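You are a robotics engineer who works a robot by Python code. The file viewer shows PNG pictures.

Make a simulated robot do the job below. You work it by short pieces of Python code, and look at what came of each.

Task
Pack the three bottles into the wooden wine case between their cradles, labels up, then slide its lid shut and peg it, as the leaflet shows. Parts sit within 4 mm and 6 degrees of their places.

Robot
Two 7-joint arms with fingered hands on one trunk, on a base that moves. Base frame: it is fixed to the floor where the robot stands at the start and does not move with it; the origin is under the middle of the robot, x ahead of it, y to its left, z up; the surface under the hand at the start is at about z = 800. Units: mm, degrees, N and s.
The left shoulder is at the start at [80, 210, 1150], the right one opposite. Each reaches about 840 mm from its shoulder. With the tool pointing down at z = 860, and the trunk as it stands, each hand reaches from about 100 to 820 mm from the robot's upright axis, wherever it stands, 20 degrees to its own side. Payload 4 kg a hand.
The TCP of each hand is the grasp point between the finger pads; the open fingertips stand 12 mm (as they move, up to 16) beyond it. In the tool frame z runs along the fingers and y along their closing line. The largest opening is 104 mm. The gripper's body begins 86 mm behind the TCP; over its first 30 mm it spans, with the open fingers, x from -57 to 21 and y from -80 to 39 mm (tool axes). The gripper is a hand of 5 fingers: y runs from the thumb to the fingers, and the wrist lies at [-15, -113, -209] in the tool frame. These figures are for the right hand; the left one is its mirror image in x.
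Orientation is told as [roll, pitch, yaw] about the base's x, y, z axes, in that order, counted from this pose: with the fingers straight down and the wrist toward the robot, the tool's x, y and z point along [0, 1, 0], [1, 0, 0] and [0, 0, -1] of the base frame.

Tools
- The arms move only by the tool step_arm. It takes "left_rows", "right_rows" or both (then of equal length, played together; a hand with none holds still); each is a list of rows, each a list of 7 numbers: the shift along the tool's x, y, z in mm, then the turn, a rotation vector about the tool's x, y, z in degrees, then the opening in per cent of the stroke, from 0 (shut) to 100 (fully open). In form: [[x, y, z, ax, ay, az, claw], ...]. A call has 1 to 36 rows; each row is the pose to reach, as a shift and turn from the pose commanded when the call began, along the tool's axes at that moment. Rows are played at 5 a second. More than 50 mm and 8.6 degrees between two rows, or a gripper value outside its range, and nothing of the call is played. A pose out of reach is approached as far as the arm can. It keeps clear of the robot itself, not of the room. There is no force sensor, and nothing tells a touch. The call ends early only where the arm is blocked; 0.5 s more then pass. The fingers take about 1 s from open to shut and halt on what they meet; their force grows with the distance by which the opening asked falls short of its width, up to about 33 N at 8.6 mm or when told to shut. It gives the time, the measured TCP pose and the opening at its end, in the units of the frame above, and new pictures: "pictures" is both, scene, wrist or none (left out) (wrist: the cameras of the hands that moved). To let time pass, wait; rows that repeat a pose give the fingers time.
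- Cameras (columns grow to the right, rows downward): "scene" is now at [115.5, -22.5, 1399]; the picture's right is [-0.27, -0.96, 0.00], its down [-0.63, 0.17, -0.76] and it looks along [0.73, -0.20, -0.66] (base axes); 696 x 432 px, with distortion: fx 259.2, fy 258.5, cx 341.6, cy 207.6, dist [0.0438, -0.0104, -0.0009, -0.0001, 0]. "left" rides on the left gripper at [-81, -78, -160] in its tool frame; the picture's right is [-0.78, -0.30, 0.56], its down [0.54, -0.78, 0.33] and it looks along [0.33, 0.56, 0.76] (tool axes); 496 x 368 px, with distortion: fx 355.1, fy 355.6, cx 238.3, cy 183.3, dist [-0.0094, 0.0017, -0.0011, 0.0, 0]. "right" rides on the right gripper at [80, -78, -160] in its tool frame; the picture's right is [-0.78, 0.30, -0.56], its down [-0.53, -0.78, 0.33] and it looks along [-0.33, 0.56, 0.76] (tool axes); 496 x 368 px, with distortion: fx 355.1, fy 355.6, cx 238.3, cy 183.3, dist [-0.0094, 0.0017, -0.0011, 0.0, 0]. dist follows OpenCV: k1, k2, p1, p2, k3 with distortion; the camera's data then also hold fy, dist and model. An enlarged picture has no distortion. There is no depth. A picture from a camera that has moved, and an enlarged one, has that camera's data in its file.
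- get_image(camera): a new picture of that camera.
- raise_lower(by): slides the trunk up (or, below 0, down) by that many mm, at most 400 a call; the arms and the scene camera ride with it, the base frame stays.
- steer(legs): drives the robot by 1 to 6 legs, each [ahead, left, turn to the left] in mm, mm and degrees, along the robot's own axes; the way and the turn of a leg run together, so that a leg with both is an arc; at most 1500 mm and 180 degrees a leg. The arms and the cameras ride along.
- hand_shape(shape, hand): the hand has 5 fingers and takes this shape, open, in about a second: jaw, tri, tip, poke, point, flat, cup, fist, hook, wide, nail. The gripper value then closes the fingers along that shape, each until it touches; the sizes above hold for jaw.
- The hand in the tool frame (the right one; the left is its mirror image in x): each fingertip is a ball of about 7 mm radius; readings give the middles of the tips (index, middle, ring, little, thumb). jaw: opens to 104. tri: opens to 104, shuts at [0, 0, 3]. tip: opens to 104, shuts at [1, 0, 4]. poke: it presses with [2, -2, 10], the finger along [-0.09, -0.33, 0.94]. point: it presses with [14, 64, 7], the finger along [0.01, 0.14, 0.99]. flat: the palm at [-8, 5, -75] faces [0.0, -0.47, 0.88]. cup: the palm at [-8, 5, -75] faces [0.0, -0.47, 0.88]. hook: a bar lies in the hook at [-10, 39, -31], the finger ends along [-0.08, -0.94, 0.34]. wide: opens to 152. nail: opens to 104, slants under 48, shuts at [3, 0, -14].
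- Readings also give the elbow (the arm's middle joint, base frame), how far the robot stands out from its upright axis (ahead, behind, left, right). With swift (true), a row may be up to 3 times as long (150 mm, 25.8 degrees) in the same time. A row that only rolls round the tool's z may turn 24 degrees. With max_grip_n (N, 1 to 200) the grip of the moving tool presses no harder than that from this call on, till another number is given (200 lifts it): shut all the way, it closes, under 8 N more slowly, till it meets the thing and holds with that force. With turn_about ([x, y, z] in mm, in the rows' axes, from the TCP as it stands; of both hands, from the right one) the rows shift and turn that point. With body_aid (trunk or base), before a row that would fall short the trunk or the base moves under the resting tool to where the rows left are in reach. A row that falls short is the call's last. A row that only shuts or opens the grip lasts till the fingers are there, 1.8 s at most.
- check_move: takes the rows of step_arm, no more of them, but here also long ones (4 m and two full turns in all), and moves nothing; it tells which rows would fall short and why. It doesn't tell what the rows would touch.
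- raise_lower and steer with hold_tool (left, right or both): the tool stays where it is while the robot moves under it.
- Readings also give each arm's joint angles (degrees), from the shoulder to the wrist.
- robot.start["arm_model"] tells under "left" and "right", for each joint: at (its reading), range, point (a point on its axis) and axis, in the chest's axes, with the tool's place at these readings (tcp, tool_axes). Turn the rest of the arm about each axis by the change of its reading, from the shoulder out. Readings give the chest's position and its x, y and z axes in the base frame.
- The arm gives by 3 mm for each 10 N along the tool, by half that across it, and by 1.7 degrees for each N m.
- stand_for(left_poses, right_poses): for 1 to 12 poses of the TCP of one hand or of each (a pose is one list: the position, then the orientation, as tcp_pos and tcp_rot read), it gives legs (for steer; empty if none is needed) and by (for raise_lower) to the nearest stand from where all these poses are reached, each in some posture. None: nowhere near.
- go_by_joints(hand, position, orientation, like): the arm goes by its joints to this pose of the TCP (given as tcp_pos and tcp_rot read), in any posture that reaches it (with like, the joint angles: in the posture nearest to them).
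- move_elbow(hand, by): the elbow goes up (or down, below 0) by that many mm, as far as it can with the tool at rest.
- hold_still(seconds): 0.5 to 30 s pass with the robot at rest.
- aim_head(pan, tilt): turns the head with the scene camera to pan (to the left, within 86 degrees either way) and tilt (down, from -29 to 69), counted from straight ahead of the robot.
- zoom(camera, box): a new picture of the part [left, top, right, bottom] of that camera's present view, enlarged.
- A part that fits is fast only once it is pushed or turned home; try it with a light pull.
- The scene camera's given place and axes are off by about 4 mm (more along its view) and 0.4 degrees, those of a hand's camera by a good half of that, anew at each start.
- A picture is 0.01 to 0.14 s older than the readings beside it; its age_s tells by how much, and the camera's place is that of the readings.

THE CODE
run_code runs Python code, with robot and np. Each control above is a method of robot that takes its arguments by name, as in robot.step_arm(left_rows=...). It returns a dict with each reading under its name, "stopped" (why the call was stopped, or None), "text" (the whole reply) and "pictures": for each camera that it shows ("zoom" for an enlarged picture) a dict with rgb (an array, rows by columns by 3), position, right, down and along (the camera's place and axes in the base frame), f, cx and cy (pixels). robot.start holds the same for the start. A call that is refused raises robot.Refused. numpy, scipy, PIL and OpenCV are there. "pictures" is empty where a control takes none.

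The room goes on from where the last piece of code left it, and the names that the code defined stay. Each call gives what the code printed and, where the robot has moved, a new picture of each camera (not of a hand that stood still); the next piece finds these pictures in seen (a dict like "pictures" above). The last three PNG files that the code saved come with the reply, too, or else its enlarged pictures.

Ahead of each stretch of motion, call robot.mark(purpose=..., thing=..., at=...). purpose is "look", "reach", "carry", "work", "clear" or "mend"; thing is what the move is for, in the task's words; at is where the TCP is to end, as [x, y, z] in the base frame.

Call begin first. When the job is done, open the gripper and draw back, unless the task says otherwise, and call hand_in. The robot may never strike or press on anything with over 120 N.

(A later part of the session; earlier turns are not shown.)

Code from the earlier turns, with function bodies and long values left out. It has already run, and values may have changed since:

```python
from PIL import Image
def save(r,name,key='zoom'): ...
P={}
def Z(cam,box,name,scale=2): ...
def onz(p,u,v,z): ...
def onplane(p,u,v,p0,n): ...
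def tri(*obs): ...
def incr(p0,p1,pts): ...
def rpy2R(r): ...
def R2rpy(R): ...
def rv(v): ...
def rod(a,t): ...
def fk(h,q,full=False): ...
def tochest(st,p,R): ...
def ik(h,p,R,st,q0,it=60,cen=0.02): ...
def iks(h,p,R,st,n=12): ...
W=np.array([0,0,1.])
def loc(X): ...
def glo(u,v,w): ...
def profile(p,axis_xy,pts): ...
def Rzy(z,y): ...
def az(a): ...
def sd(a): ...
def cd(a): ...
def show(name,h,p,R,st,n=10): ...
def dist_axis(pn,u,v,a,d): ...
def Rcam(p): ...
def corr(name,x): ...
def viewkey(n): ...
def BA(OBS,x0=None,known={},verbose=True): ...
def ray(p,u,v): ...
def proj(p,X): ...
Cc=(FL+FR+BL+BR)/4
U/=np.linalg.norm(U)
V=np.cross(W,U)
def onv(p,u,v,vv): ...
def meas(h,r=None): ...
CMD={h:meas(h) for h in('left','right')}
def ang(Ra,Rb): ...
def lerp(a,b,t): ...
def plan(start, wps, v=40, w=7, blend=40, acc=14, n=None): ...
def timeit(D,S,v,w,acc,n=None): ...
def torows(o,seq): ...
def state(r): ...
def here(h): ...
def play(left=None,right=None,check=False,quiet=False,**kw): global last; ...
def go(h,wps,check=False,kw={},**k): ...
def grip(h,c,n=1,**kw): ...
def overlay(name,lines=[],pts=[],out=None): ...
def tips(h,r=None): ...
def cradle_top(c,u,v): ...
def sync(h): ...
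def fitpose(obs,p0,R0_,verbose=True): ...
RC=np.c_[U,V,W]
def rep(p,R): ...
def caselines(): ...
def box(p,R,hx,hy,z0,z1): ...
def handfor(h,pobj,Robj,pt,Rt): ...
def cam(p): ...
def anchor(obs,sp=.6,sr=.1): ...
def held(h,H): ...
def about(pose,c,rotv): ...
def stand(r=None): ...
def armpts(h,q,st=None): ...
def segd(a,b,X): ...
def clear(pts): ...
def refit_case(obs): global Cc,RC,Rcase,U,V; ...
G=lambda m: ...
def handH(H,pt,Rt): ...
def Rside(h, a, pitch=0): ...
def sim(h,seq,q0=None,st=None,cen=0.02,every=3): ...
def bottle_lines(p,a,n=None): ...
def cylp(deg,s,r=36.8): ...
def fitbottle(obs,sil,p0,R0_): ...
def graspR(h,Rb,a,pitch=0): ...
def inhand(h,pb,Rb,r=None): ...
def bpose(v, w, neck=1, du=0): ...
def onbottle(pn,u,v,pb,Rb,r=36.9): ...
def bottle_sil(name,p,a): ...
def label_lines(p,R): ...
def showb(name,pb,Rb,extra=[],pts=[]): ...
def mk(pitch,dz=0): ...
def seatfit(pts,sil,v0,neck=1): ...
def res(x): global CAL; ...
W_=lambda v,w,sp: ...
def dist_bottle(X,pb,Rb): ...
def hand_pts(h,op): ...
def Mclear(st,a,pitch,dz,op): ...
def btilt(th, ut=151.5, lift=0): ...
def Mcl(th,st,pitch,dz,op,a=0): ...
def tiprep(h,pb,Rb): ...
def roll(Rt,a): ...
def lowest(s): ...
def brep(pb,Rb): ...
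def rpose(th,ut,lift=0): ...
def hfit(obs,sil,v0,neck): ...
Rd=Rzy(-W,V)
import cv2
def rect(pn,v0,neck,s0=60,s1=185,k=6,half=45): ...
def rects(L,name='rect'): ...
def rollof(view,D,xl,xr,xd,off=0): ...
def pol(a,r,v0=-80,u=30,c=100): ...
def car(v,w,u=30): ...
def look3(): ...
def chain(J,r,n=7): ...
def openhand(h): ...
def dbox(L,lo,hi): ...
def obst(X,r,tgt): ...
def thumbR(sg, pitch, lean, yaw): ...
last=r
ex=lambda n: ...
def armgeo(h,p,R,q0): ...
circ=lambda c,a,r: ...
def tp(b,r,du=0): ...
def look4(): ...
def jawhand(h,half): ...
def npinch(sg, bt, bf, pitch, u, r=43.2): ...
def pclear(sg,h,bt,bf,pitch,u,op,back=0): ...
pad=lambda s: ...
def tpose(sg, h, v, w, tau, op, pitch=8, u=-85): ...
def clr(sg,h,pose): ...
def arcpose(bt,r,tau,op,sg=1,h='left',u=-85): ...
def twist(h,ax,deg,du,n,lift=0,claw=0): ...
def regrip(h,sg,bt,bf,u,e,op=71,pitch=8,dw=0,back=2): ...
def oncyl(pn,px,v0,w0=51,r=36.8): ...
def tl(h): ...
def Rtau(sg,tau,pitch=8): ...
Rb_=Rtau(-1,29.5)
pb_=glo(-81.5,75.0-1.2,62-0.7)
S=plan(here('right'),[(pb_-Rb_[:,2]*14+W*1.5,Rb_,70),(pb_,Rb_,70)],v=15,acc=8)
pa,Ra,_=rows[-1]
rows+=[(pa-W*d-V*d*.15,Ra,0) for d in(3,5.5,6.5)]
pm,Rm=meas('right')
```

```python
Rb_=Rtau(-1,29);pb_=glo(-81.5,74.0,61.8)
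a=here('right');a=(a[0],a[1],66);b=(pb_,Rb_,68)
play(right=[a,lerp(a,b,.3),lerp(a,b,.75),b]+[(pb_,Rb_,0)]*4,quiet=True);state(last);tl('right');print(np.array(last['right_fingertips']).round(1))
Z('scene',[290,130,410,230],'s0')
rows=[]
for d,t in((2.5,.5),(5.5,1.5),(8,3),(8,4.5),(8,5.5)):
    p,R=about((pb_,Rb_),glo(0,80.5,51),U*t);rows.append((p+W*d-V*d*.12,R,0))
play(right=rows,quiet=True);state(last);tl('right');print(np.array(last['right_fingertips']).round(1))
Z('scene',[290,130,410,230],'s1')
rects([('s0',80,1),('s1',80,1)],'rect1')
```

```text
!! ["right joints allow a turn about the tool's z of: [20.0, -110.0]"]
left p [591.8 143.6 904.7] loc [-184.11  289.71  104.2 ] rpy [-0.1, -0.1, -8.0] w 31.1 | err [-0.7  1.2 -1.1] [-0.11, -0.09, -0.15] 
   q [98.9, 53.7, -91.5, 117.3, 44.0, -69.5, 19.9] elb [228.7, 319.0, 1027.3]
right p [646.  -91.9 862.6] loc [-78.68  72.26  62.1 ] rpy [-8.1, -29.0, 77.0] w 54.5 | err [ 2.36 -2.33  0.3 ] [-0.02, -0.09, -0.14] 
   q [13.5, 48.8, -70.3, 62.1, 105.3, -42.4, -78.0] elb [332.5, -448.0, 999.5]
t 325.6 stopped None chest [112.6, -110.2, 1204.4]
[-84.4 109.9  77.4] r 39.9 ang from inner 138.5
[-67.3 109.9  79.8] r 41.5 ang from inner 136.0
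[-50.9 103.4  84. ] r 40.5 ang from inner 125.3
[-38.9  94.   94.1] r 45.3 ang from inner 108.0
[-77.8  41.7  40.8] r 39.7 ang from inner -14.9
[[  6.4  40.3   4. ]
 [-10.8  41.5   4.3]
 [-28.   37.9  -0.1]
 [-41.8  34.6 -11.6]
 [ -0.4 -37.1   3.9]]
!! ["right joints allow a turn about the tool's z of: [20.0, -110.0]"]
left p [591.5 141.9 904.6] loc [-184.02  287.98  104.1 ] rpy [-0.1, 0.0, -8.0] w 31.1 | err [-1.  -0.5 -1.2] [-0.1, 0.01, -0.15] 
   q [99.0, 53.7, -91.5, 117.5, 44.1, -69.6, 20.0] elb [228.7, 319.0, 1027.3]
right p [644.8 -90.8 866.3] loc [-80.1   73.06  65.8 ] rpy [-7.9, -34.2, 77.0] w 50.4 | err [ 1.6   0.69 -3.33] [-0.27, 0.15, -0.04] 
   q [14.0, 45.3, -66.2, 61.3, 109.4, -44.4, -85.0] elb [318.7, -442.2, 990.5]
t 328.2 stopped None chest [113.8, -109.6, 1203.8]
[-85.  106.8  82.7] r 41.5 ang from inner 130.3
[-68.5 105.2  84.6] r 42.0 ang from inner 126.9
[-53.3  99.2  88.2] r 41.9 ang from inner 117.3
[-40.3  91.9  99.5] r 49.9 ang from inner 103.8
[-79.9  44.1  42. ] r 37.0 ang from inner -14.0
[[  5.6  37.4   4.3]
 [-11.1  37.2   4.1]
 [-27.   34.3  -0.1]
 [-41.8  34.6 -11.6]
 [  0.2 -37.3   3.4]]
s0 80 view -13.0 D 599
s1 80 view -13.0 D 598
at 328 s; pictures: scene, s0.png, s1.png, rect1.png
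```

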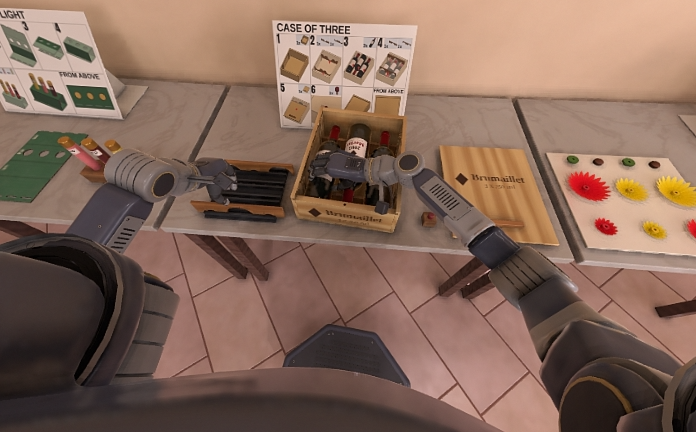

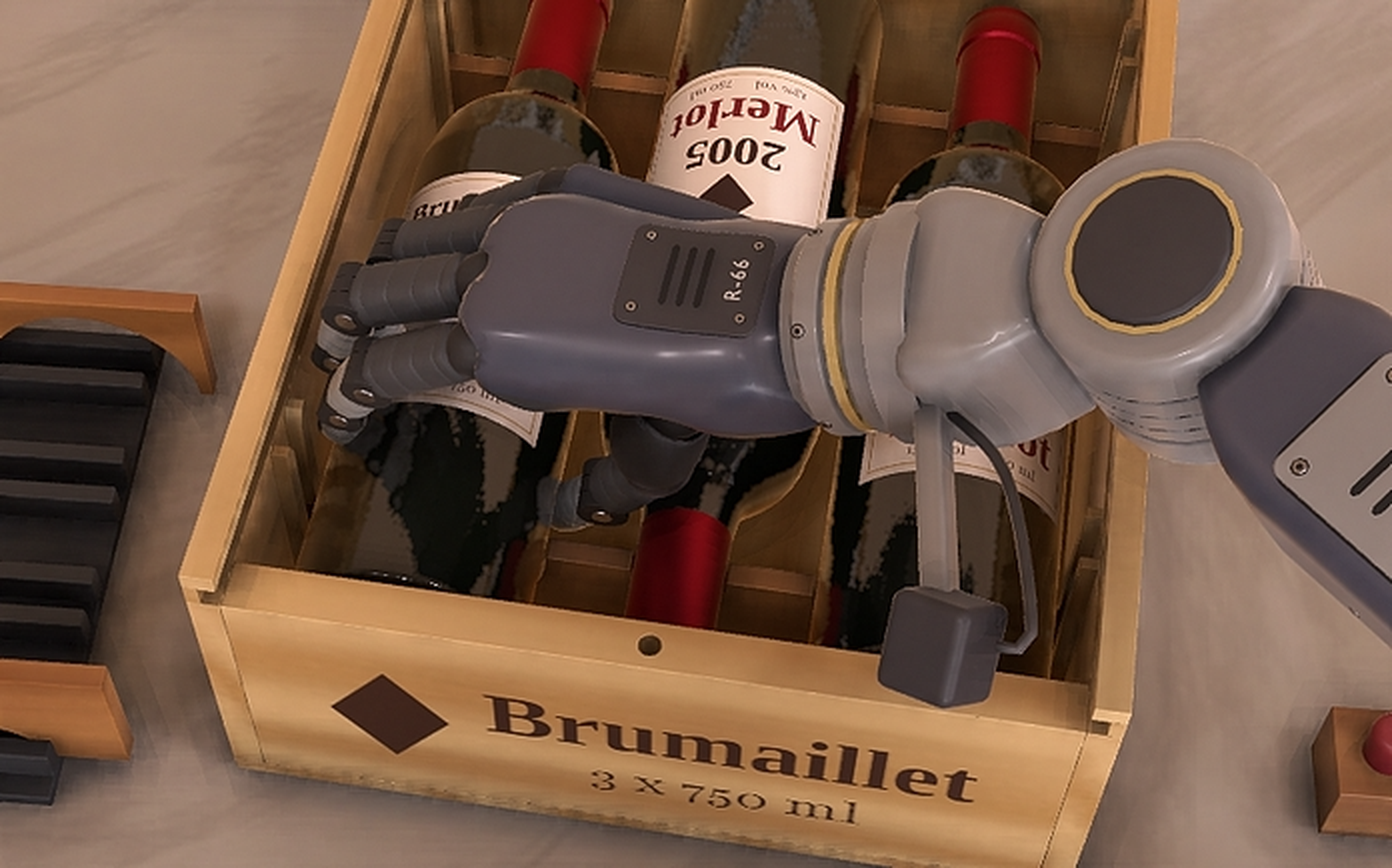

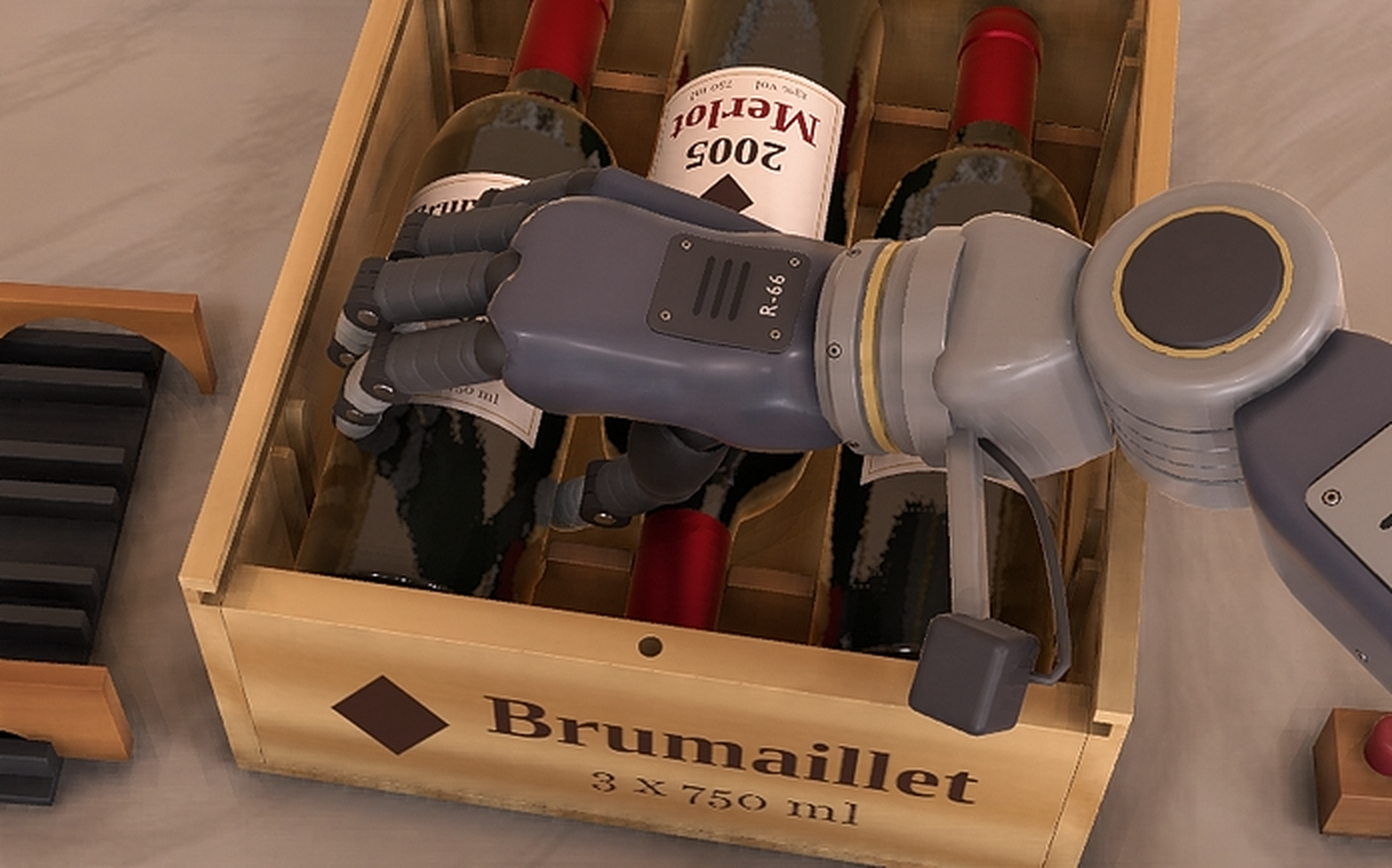

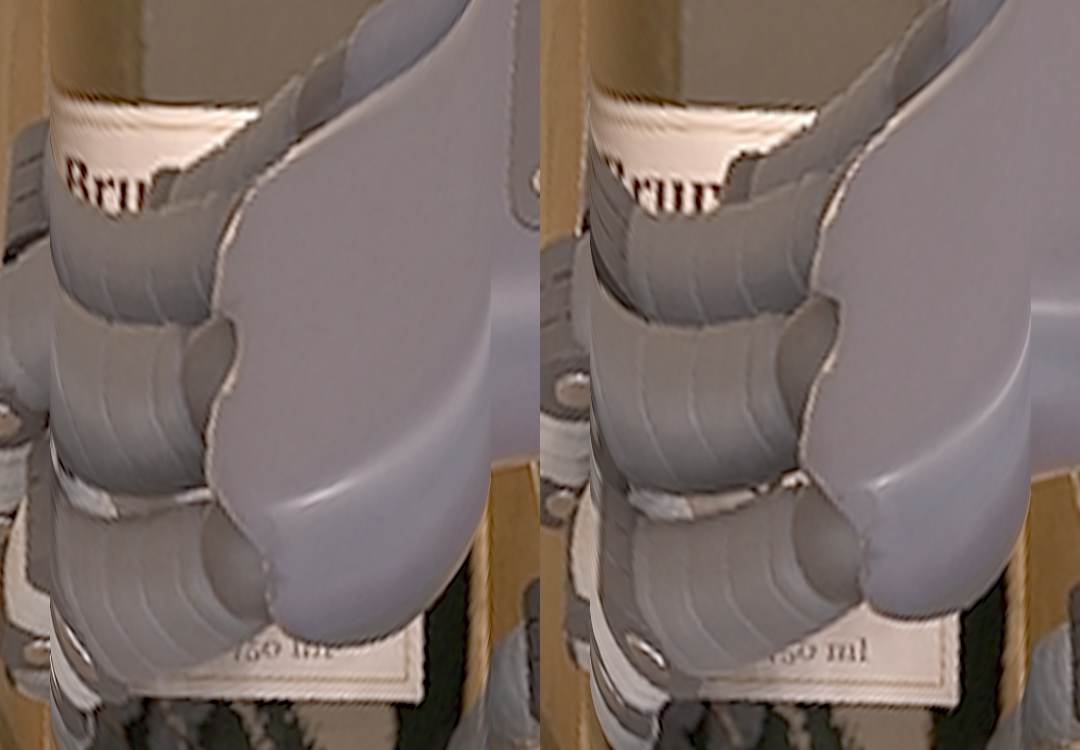

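```python
pa,Ra=CMD['right'];pa=pa-W*2.5
pW=glo(-60,-235,165)
robot.mark(purpose='clear',thing='left bottle',at=list(map(float,pW)))
R2=rv(-U*3)@Ra
rows=[(pa,Ra,62),(pa,Ra,68),(pa-V*1.5+W*3,rv(-U*1.5)@Ra,69),(pa-V*5+W*10,R2,70)]
for r_ in rows: print(clr(-1,'right',(r_[0]+np.array([1.5,0,-1]),r_[1],r_[2])))
S=plan(rows[-1],[(pa-V*22+W*48,R2,70,18),(glo(-70,-60,160),lerp((0*U,R2,0),(0*U,Rd,0),.3)[1],75),(pW,lerp((0*U,R2,0),(0*U,Rd,0),.5)[1],75)],v=42,w=7,blend=25)
for r_ in S[:6]: print(clr(-1,'right',(r_[0]+np.array([1.5,0,-1]),r_[1],r_[2])))
play(right=rows+S,quiet=True);state(last)
Z('scene',[296,105,410,215],'s1');Z('scene',[305,135,350,195],'s2');Z('scene',[335,120,380,180],'s3');Z('scene',[358,140,403,200],'s4')
rects([('s2',80,1),('s3',0,-1),('s4',-80,1)],'rect1');Z('scene',[296,105,410,215],'s1')
```

```text
{'M': 1.4, 'wall': 8.4, 'thumbR': -4.2, 'fingR': -0.9, 'crad': 9, 'other': 27}
{'M': 0.1, 'wall': 5.8, 'thumbR': -1.2, 'fingR': 2.1, 'crad': 8, 'other': 27}
{'M': 0.6, 'wall': 6.4, 'thumbR': 0.5, 'fingR': 3.5, 'crad': 9, 'other': 34}
{'M': 0.9, 'wall': 8.9, 'thumbR': 4.4, 'fingR': 7.3, 'crad': 12, 'other': 43}
{'M': 1.8, 'wall': 12.9, 'thumbR': 9.1, 'fingR': 13.4, 'crad': 14, 'other': 51}
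{'M': 4.7, 'wall': 22.7, 'thumbR': 21.6, 'fingR': 27.0, 'crad': 24, 'other': 53}
{'M': 13.4, 'wall': 49.2, 'thumbR': 50.2, 'fingR': 44.0, 'crad': 41, 'other': 45}
{'M': 37.4, 'wall': 86.8, 'thumbR': 92.8, 'fingR': 65.5, 'crad': 58, 'other': 29}
{'M': 73.3, 'wall': 125.7, 'thumbR': 136.7, 'fingR': 95.0, 'crad': 76, 'other': 36}
{'M': 85.1, 'wall': 164.7, 'thumbR': 178.6, 'fingR': 125.2, 'crad': 86, 'other': 56}
!! ["right joints allow a turn about the tool's z of: [230.0, -100.0]"]
left p [592.  141.4 905.1] loc [-183.42  287.61  104.6 ] rpy [-0.1, -0.1, -8.0] w 31.1 | err [-0.5 -1.  -0.7] [-0.11, -0.09, -0.15] 
   q [99.0, 53.6, -91.6, 117.3, 44.0, -69.5, 19.9] elb [231.1, 320.1, 1029.8]
right p [ 598.9 -395.1  962.4] loc [ -56.88 -233.8   161.9 ] rpy [-3.9, -15.8, 76.5] w 77.6 | err [ 3.31  0.47 -3.1 ] [0.04, -0.06, -0.04] 
   q [47.3, 67.3, -70.1, 67.5, 111.3, -80.3, -76.8] elb [262.1, -579.7, 1080.5]
t 332.7 stopped None chest [112.8, -111.0, 1205.3]
s2 80 view -13.1 D 599
s3 0 view -5.5 D 586
s4 -80 view 2.4 D 584
at 333 s; pictures: scene, right, s4.png, rect1.png, s1.png
```

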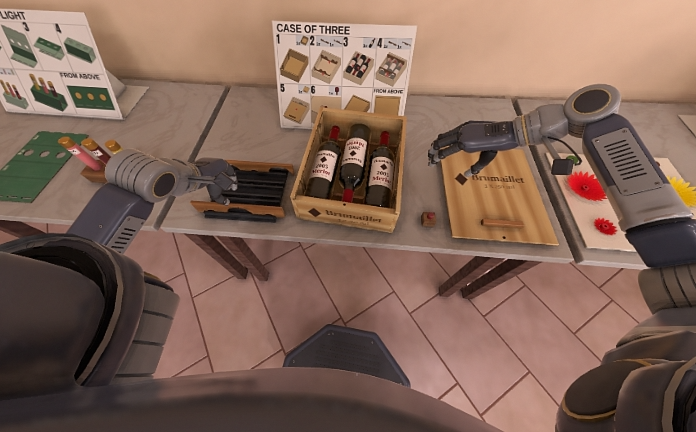

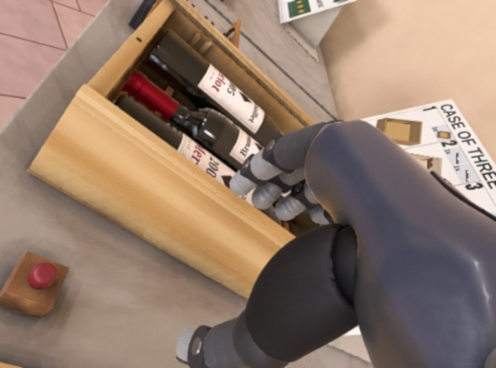

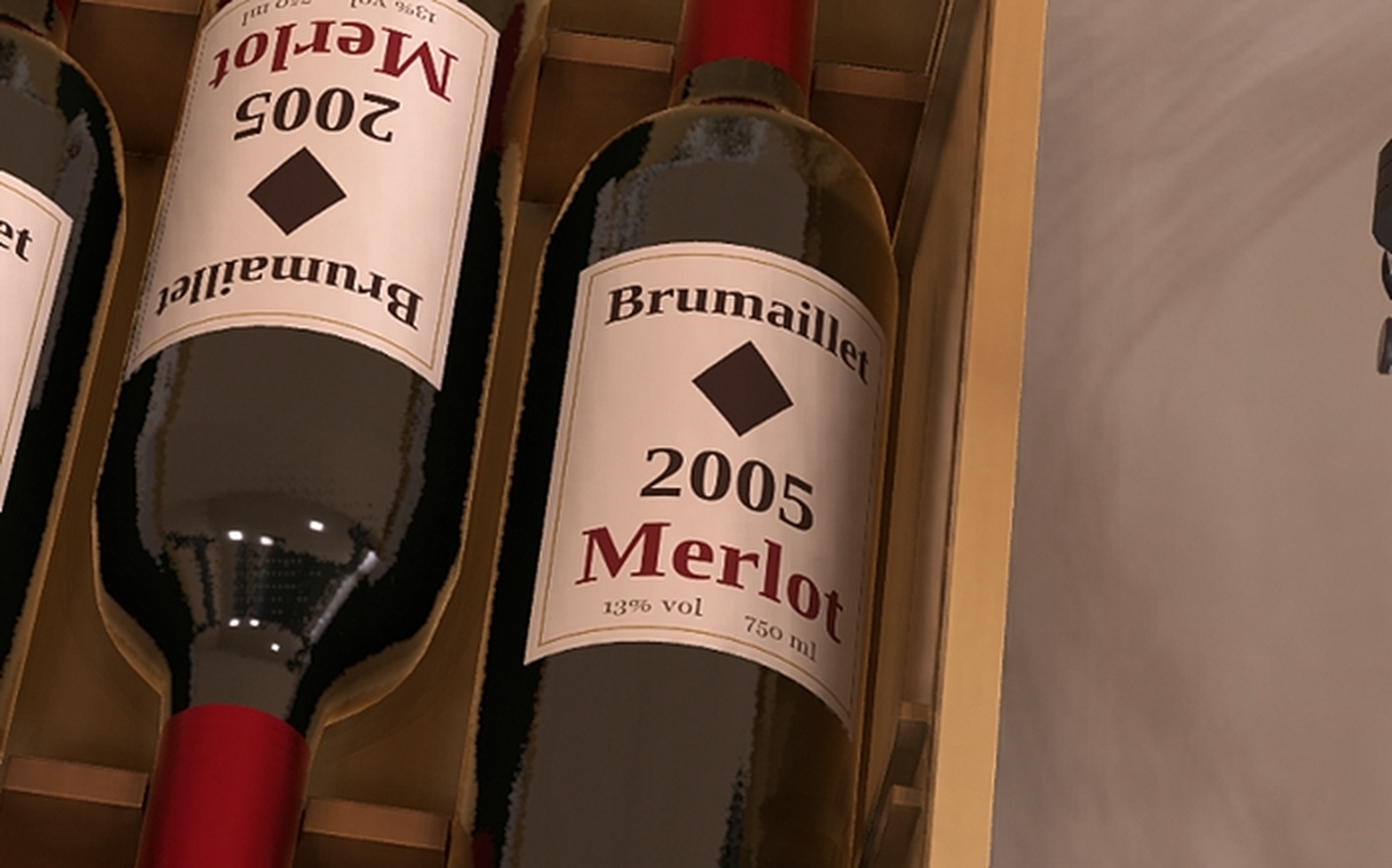

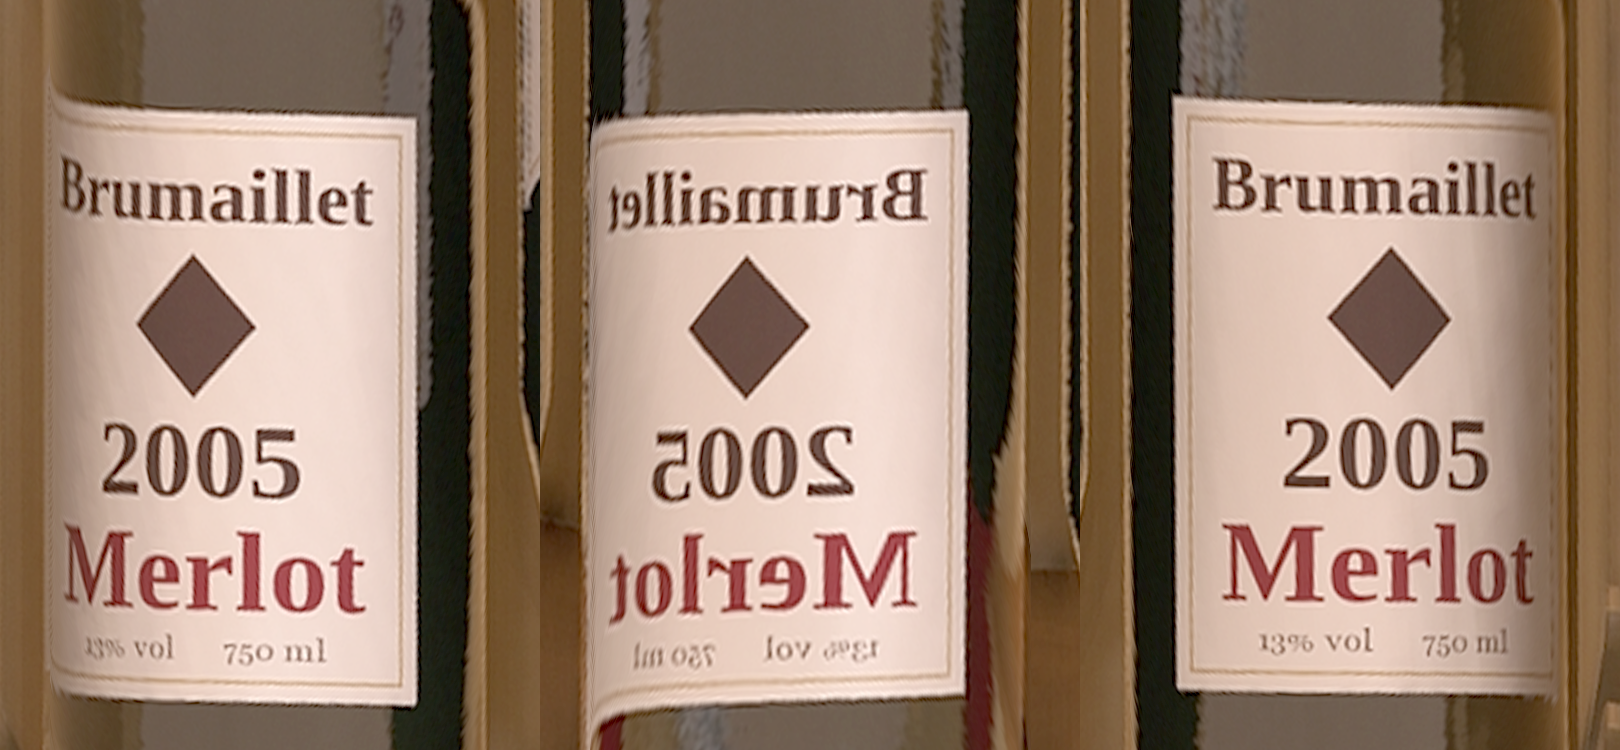

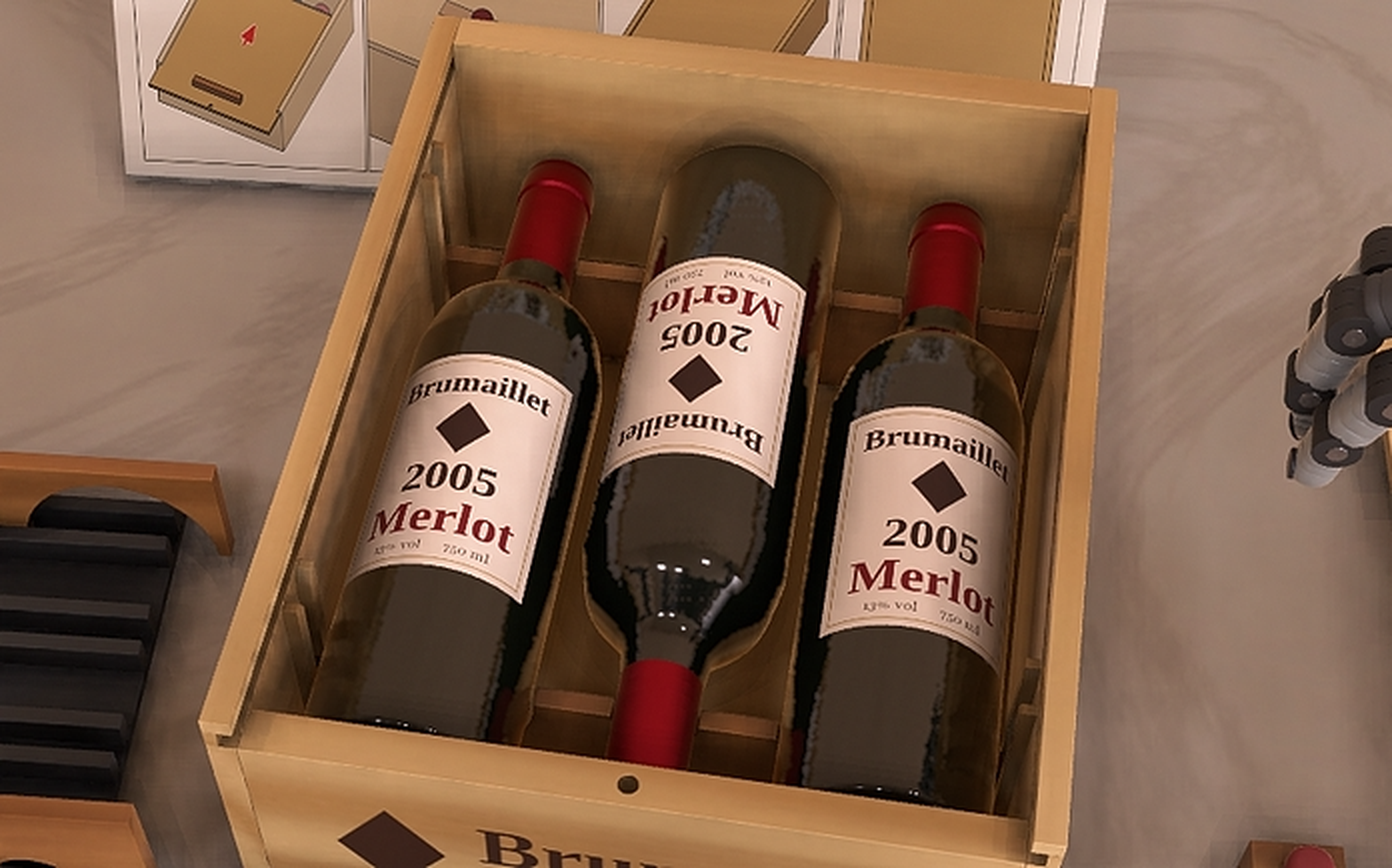

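```python
def rolls(show=True):
    out=[]
    for nm,box_,v0,nk in(('s2',[305,135,350,195],80,1),('s3',[335,120,380,180],0,-1),('s4',[358,140,403,200],-80,1)):
        r=robot.zoom(camera='scene',box=box_);P[nm]=r['pictures']['zoom'];P[nm]['s']=2
        im,va,D=rect(nm,v0,nk);g=im.astype(float).mean(2)
        sub=g[230:420,100:420];m=(sub<(np.percentile(sub,75)+np.percentile(sub,3))/2).astype('uint8')
        n,lab,st,cen=cv2.connectedComponentsWithStats(m);k=1+np.argmin([abs(st[i,4]-8500)+abs(cen[i,1]-92)*100 for i in range(1,n)])
        ys,xs=np.nonzero(lab==k);d=265-(xs+100);a=np.degrees(np.arcsin(d/221)-np.arcsin(d/6/D));wt=1/np.sqrt(1-(d/221)**2)
        out.append((round(float(va+np.average(a,weights=wt)),1),round(float(cen[k,0]+100),1),round(float(cen[k,1]+230),1)))
    if show: print('t',last['time'],'L,M,R (roll,x,y)',out)
    return out
rolls();rolls()
last=robot.hold_still(seconds=8);rolls();rolls()
```

```text
t 332.7 L,M,R (roll,x,y) [(4.9, 193.9, 325.3), (9.1, 207.3, 327.3), (-8.8, 309.8, 318.1)]
t 332.7 L,M,R (roll,x,y) [(4.9, 193.9, 325.3), (9.1, 207.3, 327.4), (-8.8, 309.8, 318.1)]
t 340.7 L,M,R (roll,x,y) [(4.8, 194.3, 325.9), (9.0, 207.7, 326.7), (-9.0, 310.3, 318.6)]
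t 340.7 L,M,R (roll,x,y) [(4.8, 194.3, 325.9), (9.0, 207.7, 326.7), (-9.0, 310.3, 318.6)]
at 341 s; pictures: scene, 564_zoom.png, 565_zoom.png, 566_zoom.png
```

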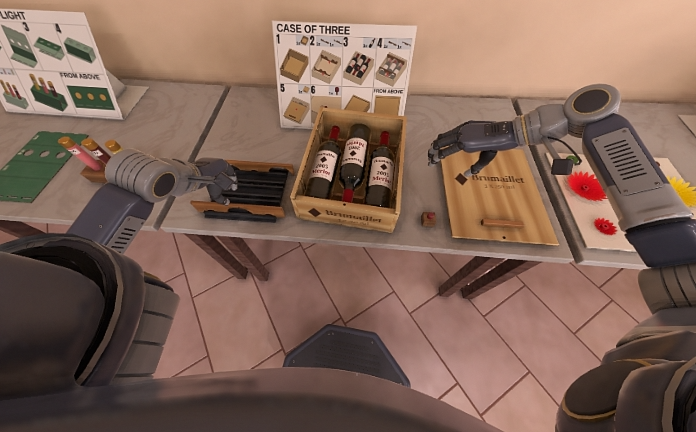

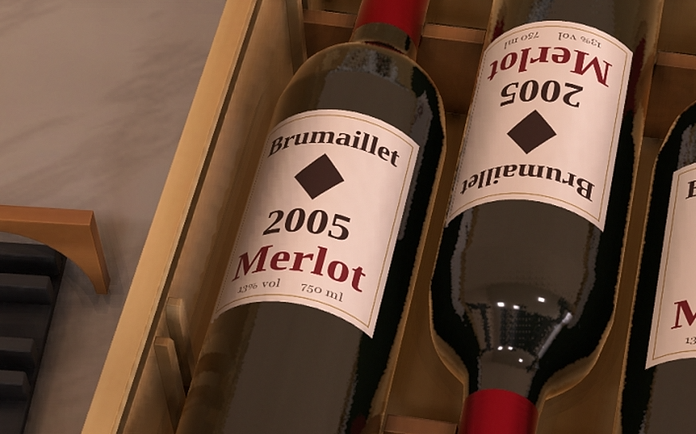

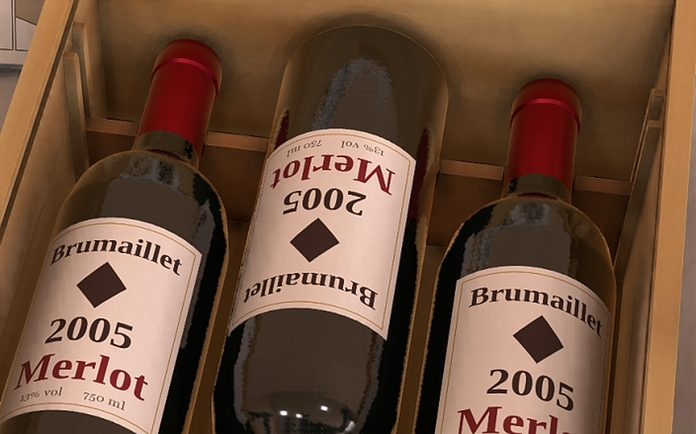

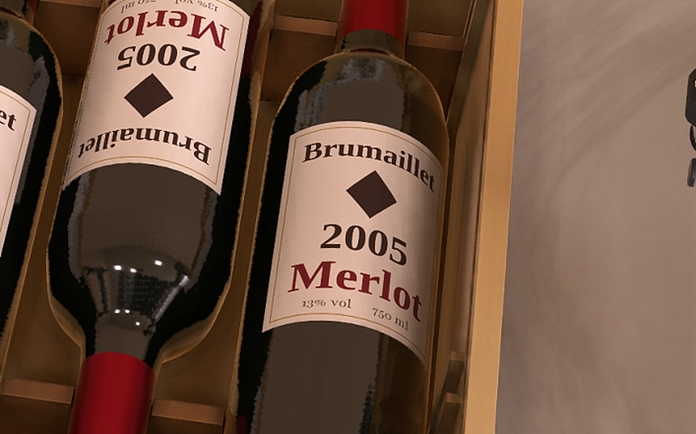

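```python
def rolls(show=True):
    out=[];ims=[]
    for nm,box_,v0,nk in(('s2',[305,135,350,195],80,1),('s3',[335,120,380,180],0,-1),('s4',[358,140,403,200],-80,1)):
        r=robot.zoom(camera='scene',box=box_);P[nm]=r['pictures']['zoom'];P[nm]['s']=2
        im,va,D=rect(nm,v0,nk);g=im.astype(float).mean(2);ims.append((255*(im/255.)**.6).astype('uint8'))
        try:
            sub=g[230:420,100:420];m=(sub<(np.percentile(sub,75)+np.percentile(sub,3))/2).astype('uint8')
            n,lab,st,cen=cv2.connectedComponentsWithStats(m);k=1+np.argmin([abs(st[i,4]-8500)+abs(cen[i,1]-92)*100 for i in range(1,n)])
            ys,xs=np.nonzero(lab==k);d=265-(xs+100);a=np.degrees(np.arcsin(d/221)-np.arcsin(d/6/D));wt=1/np.sqrt(1-(d/221)**2)
            out.append((round(float(va+np.average(a,weights=wt)),1),round(float(cen[k,1]+230),1),int(st[k,4])))
        except Exception as e: out.append(None)
    Image.fromarray(np.hstack(ims)).save('rect1.png')
    print('t',last['time'],'L,M,R (roll,y,area)',out)
    return out
def mclr(p,R,half):
    X,r,idx=jawhand('right',half);X=X@R.T+p;L=(X-Cc)@RC;o={}
    for nm,v,nk in(('R',-80,1),('L',80,1)): o[nm]=round(float((dist_bottle(X,*bpose(v,51,nk))-r).min()),1)
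    dM=dist_bottle(X,*bpose(0,51,-1))-r;o['M']=[round(float(dM[idx==i].min()),1) for i in range(6)]
    dc=dbox(L,(99.7,-123,0),(107.7,123,52.5))-r;o['crad']=[round(float(dc[idx==i].min()),1) for i in range(4)]
    o['walls']=round(float(min((dbox(L,a,b)-r).min() for a,b in(((154.9,-133,0),(170,133,110.2)),((-170,-133,0),(170,-122.8,110.2)),((-170,122.8,0),(170,133,110.2))))),1)
    return o
def mpose(u,dw,tau,pitch):
    R=Rtau(-1,0,pitch);p=glo(u,0,51+dw)-R[:,2]*3.5
    return about((p,R),glo(0,0,51),U*tau)
for u in(78,82):
  for tau,half in((-2,47),(-2,41),(11,41),(11,46)):
    print(u,tau,half,mclr(*mpose(u,4,tau,12),half))
```

```text
78 -2 47 {'R': 4.8, 'L': 0.2, 'M': [3.3, 1.5, 3.5, 5.6, 11.4, 30.5], 'crad': [15.2, 20.3, 3.9, 2.8], 'walls': 31.6}
78 -2 41 {'R': 8.6, 'L': 4.5, 'M': [-2.6, -3.0, -2.5, -0.3, 6.4, 30.5], 'crad': [15.1, 20.3, 3.9, 3.0], 'walls': 31.5}
78 11 41 {'R': 3.2, 'L': 7.2, 'M': [-2.6, -3.0, -2.5, -0.3, 6.4, 30.5], 'crad': [14.6, 21.7, 8.9, 12.1], 'walls': 31.5}
78 11 46 {'R': 0.8, 'L': 3.5, 'M': [2.4, 0.9, 2.5, 4.6, 10.5, 30.5], 'crad': [14.6, 22.1, 9.6, 13.1], 'walls': 31.6}
82 -2 47 {'R': 7.5, 'L': 2.9, 'M': [3.3, 1.5, 3.5, 5.6, 11.4, 30.5], 'crad': [11.3, 16.3, 0.0, 2.8], 'walls': 27.6}
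82 -2 41 {'R': 11.3, 'L': 6.8, 'M': [-2.6, -3.0, -2.5, -0.3, 6.4, 30.5], 'crad': [11.2, 16.3, 0.1, 3.0], 'walls': 27.5}
82 11 41 {'R': 5.8, 'L': 9.4, 'M': [-2.6, -3.0, -2.5, -0.3, 6.4, 30.5], 'crad': [10.6, 18.0, 6.5, 12.2], 'walls': 27.5}
82 11 46 {'R': 3.5, 'L': 6.1, 'M': [2.4, 0.9, 2.5, 4.6, 10.5, 30.5], 'crad': [10.6, 18.4, 7.4, 13.1], 'walls': 27.6}
at 341 s; pictures: none, as the robot has not moved
```

```python
best=[]
for u in(80,83,86,89):
  for pit in(12,16,20,25):
    for dw in(3,5,7):
      a=mclr(*mpose(u,dw,-2,pit),47);b=mclr(*mpose(u,dw,11,pit),46)
      best.append((min(a['R'],a['L'],min(a['crad']),b['R'],b['L'],min(b['crad'])),u,pit,dw,a['L'],min(a['crad']),b['R'],a['M'][1:4]))
best.sort(reverse=True)
for b in best[:14]: print(b)
```

```text
(2.2, 83, 20, 7, 3.7, 2.2, 2.8, [2.1, 4.2, 7.8])
(1.7, 80, 16, 7, 1.7, 3.7, 1.8, [2.3, 4.1, 7.1])
(1.7, 80, 12, 7, 1.7, 3.2, 2.7, [2.5, 3.9, 6.5])
(1.6, 80, 12, 5, 1.6, 2.3, 2.3, [1.8, 3.6, 5.9])
(1.5, 86, 25, 7, 5.3, 1.5, 3.2, [1.8, 4.4, 8.6])
(1.5, 83, 16, 7, 3.8, 1.5, 3.8, [2.3, 4.1, 7.1])
(1.5, 80, 12, 3, 1.5, 1.7, 2.0, [1.2, 3.3, 5.4])
(1.4, 80, 16, 5, 1.6, 2.7, 1.4, [1.6, 3.7, 6.4])
(1.3, 83, 25, 7, 3.3, 3.1, 1.3, [1.8, 4.4, 8.6])
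(1.0, 80, 16, 3, 1.4, 2.0, 1.0, [1.0, 3.4, 5.8])
(0.8, 89, 25, 7, 7.3, 0.8, 5.2, [1.8, 4.4, 8.6])
(0.8, 83, 20, 5, 3.4, 0.8, 2.3, [1.4, 3.8, 7.0])
(0.8, 83, 12, 7, 3.7, 0.8, 4.8, [2.5, 3.9, 6.5])
(0.8, 80, 20, 7, 1.6, 4.3, 0.8, [2.1, 4.2, 7.8])
at 341 s; pictures: none, as the robot has not moved
```

```python
pM,RM_=mpose(82,6,-2,15)
hov=pM-RM_[:,2]*25+W*25
S=plan(here('right'),[(glo(40,-60,170),RM_,77),(hov,RM_,77)],v=42,w=7,blend=45)
for s in S[-6:]: print(loc(s[0]).round(),mclr(s[0],s[1],47))
q=sim('right',S+[(pM,RM_,77),(*mpose(82,6,11,15),0)],every=5)
r=play(right=S+[(pM,RM_,77),(*mpose(82,6,4,15),0),(*mpose(82,6,11,15),0)],check=True)
```

```text
[  12. -109.  169.] {'R': 73.1, 'L': 139.1, 'M': [148.4, 87.2, 89.7, 96.2, 114.8, 165.1], 'crad': [137.7, 139.9, 132.3, 131.0], 'walls': 50.9}
[ 32. -74. 166.] {'R': 76.5, 'L': 110.3, 'M': [122.1, 70.0, 73.3, 80.9, 100.4, 147.6], 'crad': [123.0, 124.0, 118.5, 119.8], 'walls': 46.6}
[ 50. -43. 151.] {'R': 56.3, 'L': 76.9, 'M': [89.9, 50.1, 53.8, 62.1, 81.6, 124.5], 'crad': [102.2, 100.2, 96.2, 99.5], 'walls': 44.7}
[ 63. -19. 130.] {'R': 37.9, 'L': 46.9, 'M': [58.4, 33.5, 37.0, 45.1, 63.4, 100.7], 'crad': [77.2, 74.8, 71.3, 76.0], 'walls': 52.2}
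[ 71.  -5. 115.] {'R': 31.6, 'L': 29.4, 'M': [38.3, 27.8, 30.9, 38.3, 54.7, 86.6], 'crad': [60.9, 58.5, 55.3, 61.3], 'walls': 48.2}
[ 75.   1. 110.] {'R': 30.6, 'L': 23.0, 'M': [29.8, 27.0, 29.8, 36.8, 52.1, 81.1], 'crad': [54.0, 51.6, 48.7, 55.3], 'walls': 42.1}
0 [ 46.  67. -68.  67. 109. -81. -76.] e0 elb [ 269. -575. 1081.] clr 344
5 [ 14.  75. -67.  52.  90. -68. -65.] e0 elb [ 390. -481. 1122.] clr 268
10 [-15.  76. -53.   4.  87. -58. -90.] e0 elb [ 430. -336. 1121.] clr 161
11 [ -9.  70. -44.  10.  93. -58. -98.] e0 elb [ 418. -367. 1092.] clr 132
13 rows; every row is in reach
right fingertips at the last pose, as now bent (base frame): [[792.0, -154.0, 862.0], [808.0, -158.0, 867.0], [823.0, -163.0, 875.0], [833.0, -167.0, 892.0], [777.0, -245.0, 847.0]]
at 341 s; pictures: scene
```

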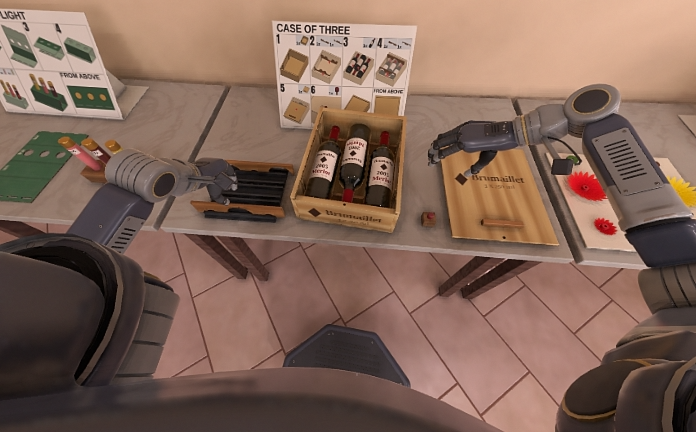

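```python
def mclr(p,R,half,h='left'):
    X,r,idx=jawhand(h,half);X=X@R.T+p;L=(X-Cc)@RC;o={}
    for nm,v,nk in(('R',-80,1),('L',80,1)): o[nm]=round(float((dist_bottle(X,*bpose(v,51,nk))-r).min()),1)
    dM=dist_bottle(X,*bpose(0,51,-1))-r;o['M']=[round(float(dM[idx==i].min()),1) for i in range(5)]
    dc=dbox(L,(99.7,-123,0),(107.7,123,52.5))-r;o['crad']=[round(float(dc[idx==i].min()),1) for i in range(4)]
    o['walls']=round(float(min((dbox(L,a,b)-r).min() for a,b in(((154.9,-133,0),(170,133,110.2)),((-170,-133,0),(170,-122.8,110.2)),((-170,122.8,0),(170,133,110.2))))),1)
    return o
def mpose(u,dw,tau,pitch):
    R=Rtau(1,0,pitch);p=glo(u,0,51+dw)-R[:,2]*3.5
    return about((p,R),glo(0,0,51),-U*tau)
pM,RM_=mpose(82,5,10,15)
hov=pM-RM_[:,2]*30+W*20
Ra=CMD['left'][1];mid=lambda t:lerp((0*U,Ra,0),(0*U,RM_,0),t)[1]
S=plan(here('left'),[(glo(-140,235,175),mid(.3),45),(glo(30,60,175),mid(.95),77),(hov,RM_,77)],v=45,w=8,blend=50)
for s in S: print(loc(s[0]).round(),mclr(s[0],s[1],s[2]*.52+7))
print(mclr(pM,RM_,47),mclr(*mpose(82,5,-3,15),46))
q=sim('left',S+[(pM,RM_,77),(*mpose(82,5,-3,15),0)],every=4)
r=play(left=S+[(pM,RM_,77),(*mpose(82,5,4,15),0),(*mpose(82,5,-3,15),0)],check=True)
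```

```text
[-180.  285.  110.] {'R': 313.9, 'L': 164.4, 'M': [272.8, 263.6, 277.8, 295.0, 313.2], 'crad': [340.2, 293.0, 296.2, 311.2], 'walls': 139.8}
[-174.  277.  120.] {'R': 313.2, 'L': 158.1, 'M': [267.9, 254.7, 268.2, 285.2, 303.4], 'crad': [334.5, 286.4, 287.9, 302.0], 'walls': 130.7}
[-164.  265.  136.] {'R': 301.6, 'L': 150.1, 'M': [261.4, 241.2, 254.2, 270.8, 288.8], 'crad': [326.1, 276.2, 276.8, 287.8], 'walls': 117.4}
[-152.  250.  156.] {'R': 289.0, 'L': 143.4, 'M': [255.6, 227.1, 239.8, 255.4, 273.2], 'crad': [317.1, 264.9, 264.2, 272.5], 'walls': 105.1}
[-137.  233.  170.] {'R': 273.9, 'L': 135.4, 'M': [247.9, 210.7, 222.7, 237.0, 255.2], 'crad': [304.2, 250.4, 249.4, 255.3], 'walls': 93.6}
[-118.  212.  175.] {'R': 253.3, 'L': 121.9, 'M': [232.8, 188.5, 199.4, 213.0, 231.7], 'crad': [283.4, 230.3, 228.3, 230.1], 'walls': 79.0}
[-96. 190. 175.] {'R': 229.4, 'L': 106.0, 'M': [209.9, 163.6, 173.7, 186.9, 206.1], 'crad': [257.7, 208.0, 203.2, 202.7], 'walls': 64.8}
[-74. 167. 175.] {'R': 206.0, 'L': 93.6, 'M': [188.3, 141.7, 150.9, 163.5, 183.0], 'crad': [231.9, 189.6, 182.4, 179.8], 'walls': 59.1}
[-52. 144. 175.] {'R': 183.5, 'L': 85.7, 'M': [168.4, 123.0, 131.0, 142.2, 161.9], 'crad': [206.4, 175.5, 167.1, 163.3], 'walls': 61.1}
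[-30. 122. 175.] {'R': 162.3, 'L': 83.0, 'M': [151.0, 107.5, 113.8, 123.8, 143.5], 'crad': [181.6, 163.4, 155.4, 152.6], 'walls': 53.1}
[ -8.  99. 175.] {'R': 142.8, 'L': 84.4, 'M': [135.9, 95.4, 100.2, 109.2, 129.0], 'crad': [158.6, 152.6, 145.6, 144.5], 'walls': 47.6}
[ 14.  76. 174.] {'R': 124.2, 'L': 75.4, 'M': [120.3, 86.4, 90.3, 98.6, 118.2], 'crad': [137.6, 142.4, 136.8, 137.6], 'walls': 46.1}
[ 40.  47. 157.] {'R': 91.3, 'L': 51.8, 'M': [88.6, 65.3, 68.7, 76.8, 95.7], 'crad': [104.8, 116.5, 112.4, 115.4], 'walls': 39.4}
[ 58.  25. 131.] {'R': 58.9, 'L': 28.0, 'M': [55.7, 42.9, 46.1, 53.8, 71.3], 'crad': [73.0, 86.7, 83.3, 87.8], 'walls': 45.4}
[ 69.  12. 115.] {'R': 39.7, 'L': 19.4, 'M': [34.7, 32.0, 34.9, 42.0, 57.7], 'crad': [52.7, 67.4, 64.6, 70.4], 'walls': 54.6}
[ 73.   6. 108.] {'R': 32.5, 'L': 18.3, 'M': [26.0, 28.8, 31.5, 38.3, 52.9], 'crad': [44.3, 59.3, 56.9, 63.4], 'walls': 47.2}
{'R': 5.4, 'L': 3.0, 'M': [3.5, 1.7, 3.7, 6.3, 13.1], 'crad': [10.7, 18.4, 8.3, 14.9], 'walls': 29.2} {'R': 3.4, 'L': 8.5, 'M': [2.5, 1.0, 2.7, 5.3, 12.3], 'crad': [11.9, 16.2, 0.5, 4.4], 'walls': 29.1}
0 [ 98.  55. -91. 117.  46. -69.  19.] e0 elb [ 238.  322. 1032.] clr 291
4 [ 84.  61. -78. 112.  66. -68.  -3.] e0 elb [ 299.  329. 1055.] clr 314
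8 [ 60.  63. -71.  92.  81. -64. -36.] e0 elb [ 401.  283. 1063.] clr 278
12 [ 29.  68. -61.  54.  96. -70. -77.] e0 elb [ 494.  169. 1085.] clr 232
16 [   9.   66.  -50.   22.   94.  -67. -101.] e0 elb [ 505.   74. 1075.] clr 134
17 [  7.  69. -57.  26.  85. -65. -90.] e0 elb [ 512.   63. 1089.] clr 163
19 rows; every row is in reach
left fingertips at the last pose, as now bent (base frame): [[777.0, -219.0, 852.0], [793.0, -224.0, 856.0], [807.0, -228.0, 864.0], [817.0, -234.0, 880.0], [792.0, -177.0, 857.0]]
at 341 s; pictures: scene
```

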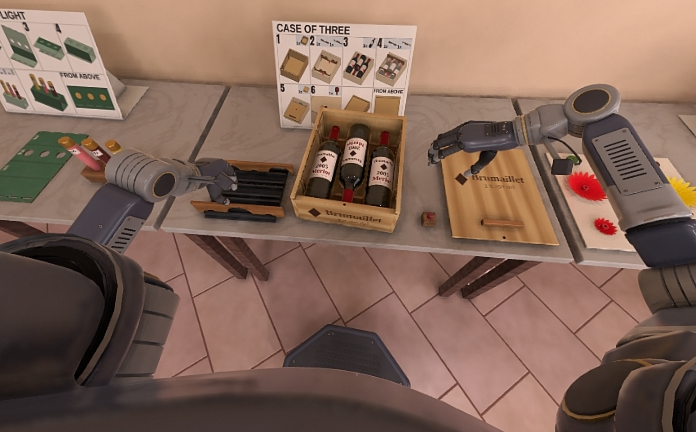

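```python
robot.mark(purpose='mend',thing='middle bottle (label straight up)',at=list(map(float,pM)))
play(left=S,quiet=True);state(last)
for t in tips('left'): print(loc(t).round(1))
Z('scene',[310,95,410,175],'s1');Z('left',[130,100,450,368],'l1')
overlay('l1',caselines(),tips('left')) if False else None
```

```text
!! ["left joints allow a turn about the tool's z of: [20.0, -40.0]"]
left p [ 784.  -191.2  906.7] loc [ 78.01   6.28 106.2 ] rpy [15.1, -9.8, -102.9] w 79.3 | err [ 4.51 -1.24 -1.59] [0.17, -0.14, 0.02] 
   q [16.5, 70.6, -64.5, 34.1, 104.2, -66.0, -91.6] elb [514.3, 114.0, 1098.3]
right p [ 597.7 -396.   962.3] loc [ -57.85 -234.95  161.8 ] rpy [-3.8, -15.9, 76.4] w 77.6 | err [ 2.11 -0.43 -3.2 ] [0.16, 0.01, -0.11] 
   q [47.5, 67.2, -70.1, 67.9, 111.2, -80.3, -76.6] elb [261.2, -581.8, 1084.4]
t 344.9 stopped None chest [114.7, -111.8, 1205.5]
[ 73.3 -40.5 108.9]
[ 89.3 -40.  113.2]
[104.8 -38.5 121.8]
[115.5 -36.7 140.5]
[78.6 52.3 94.6]
at 345 s; pictures: scene, left, s1.png, l1.png
```

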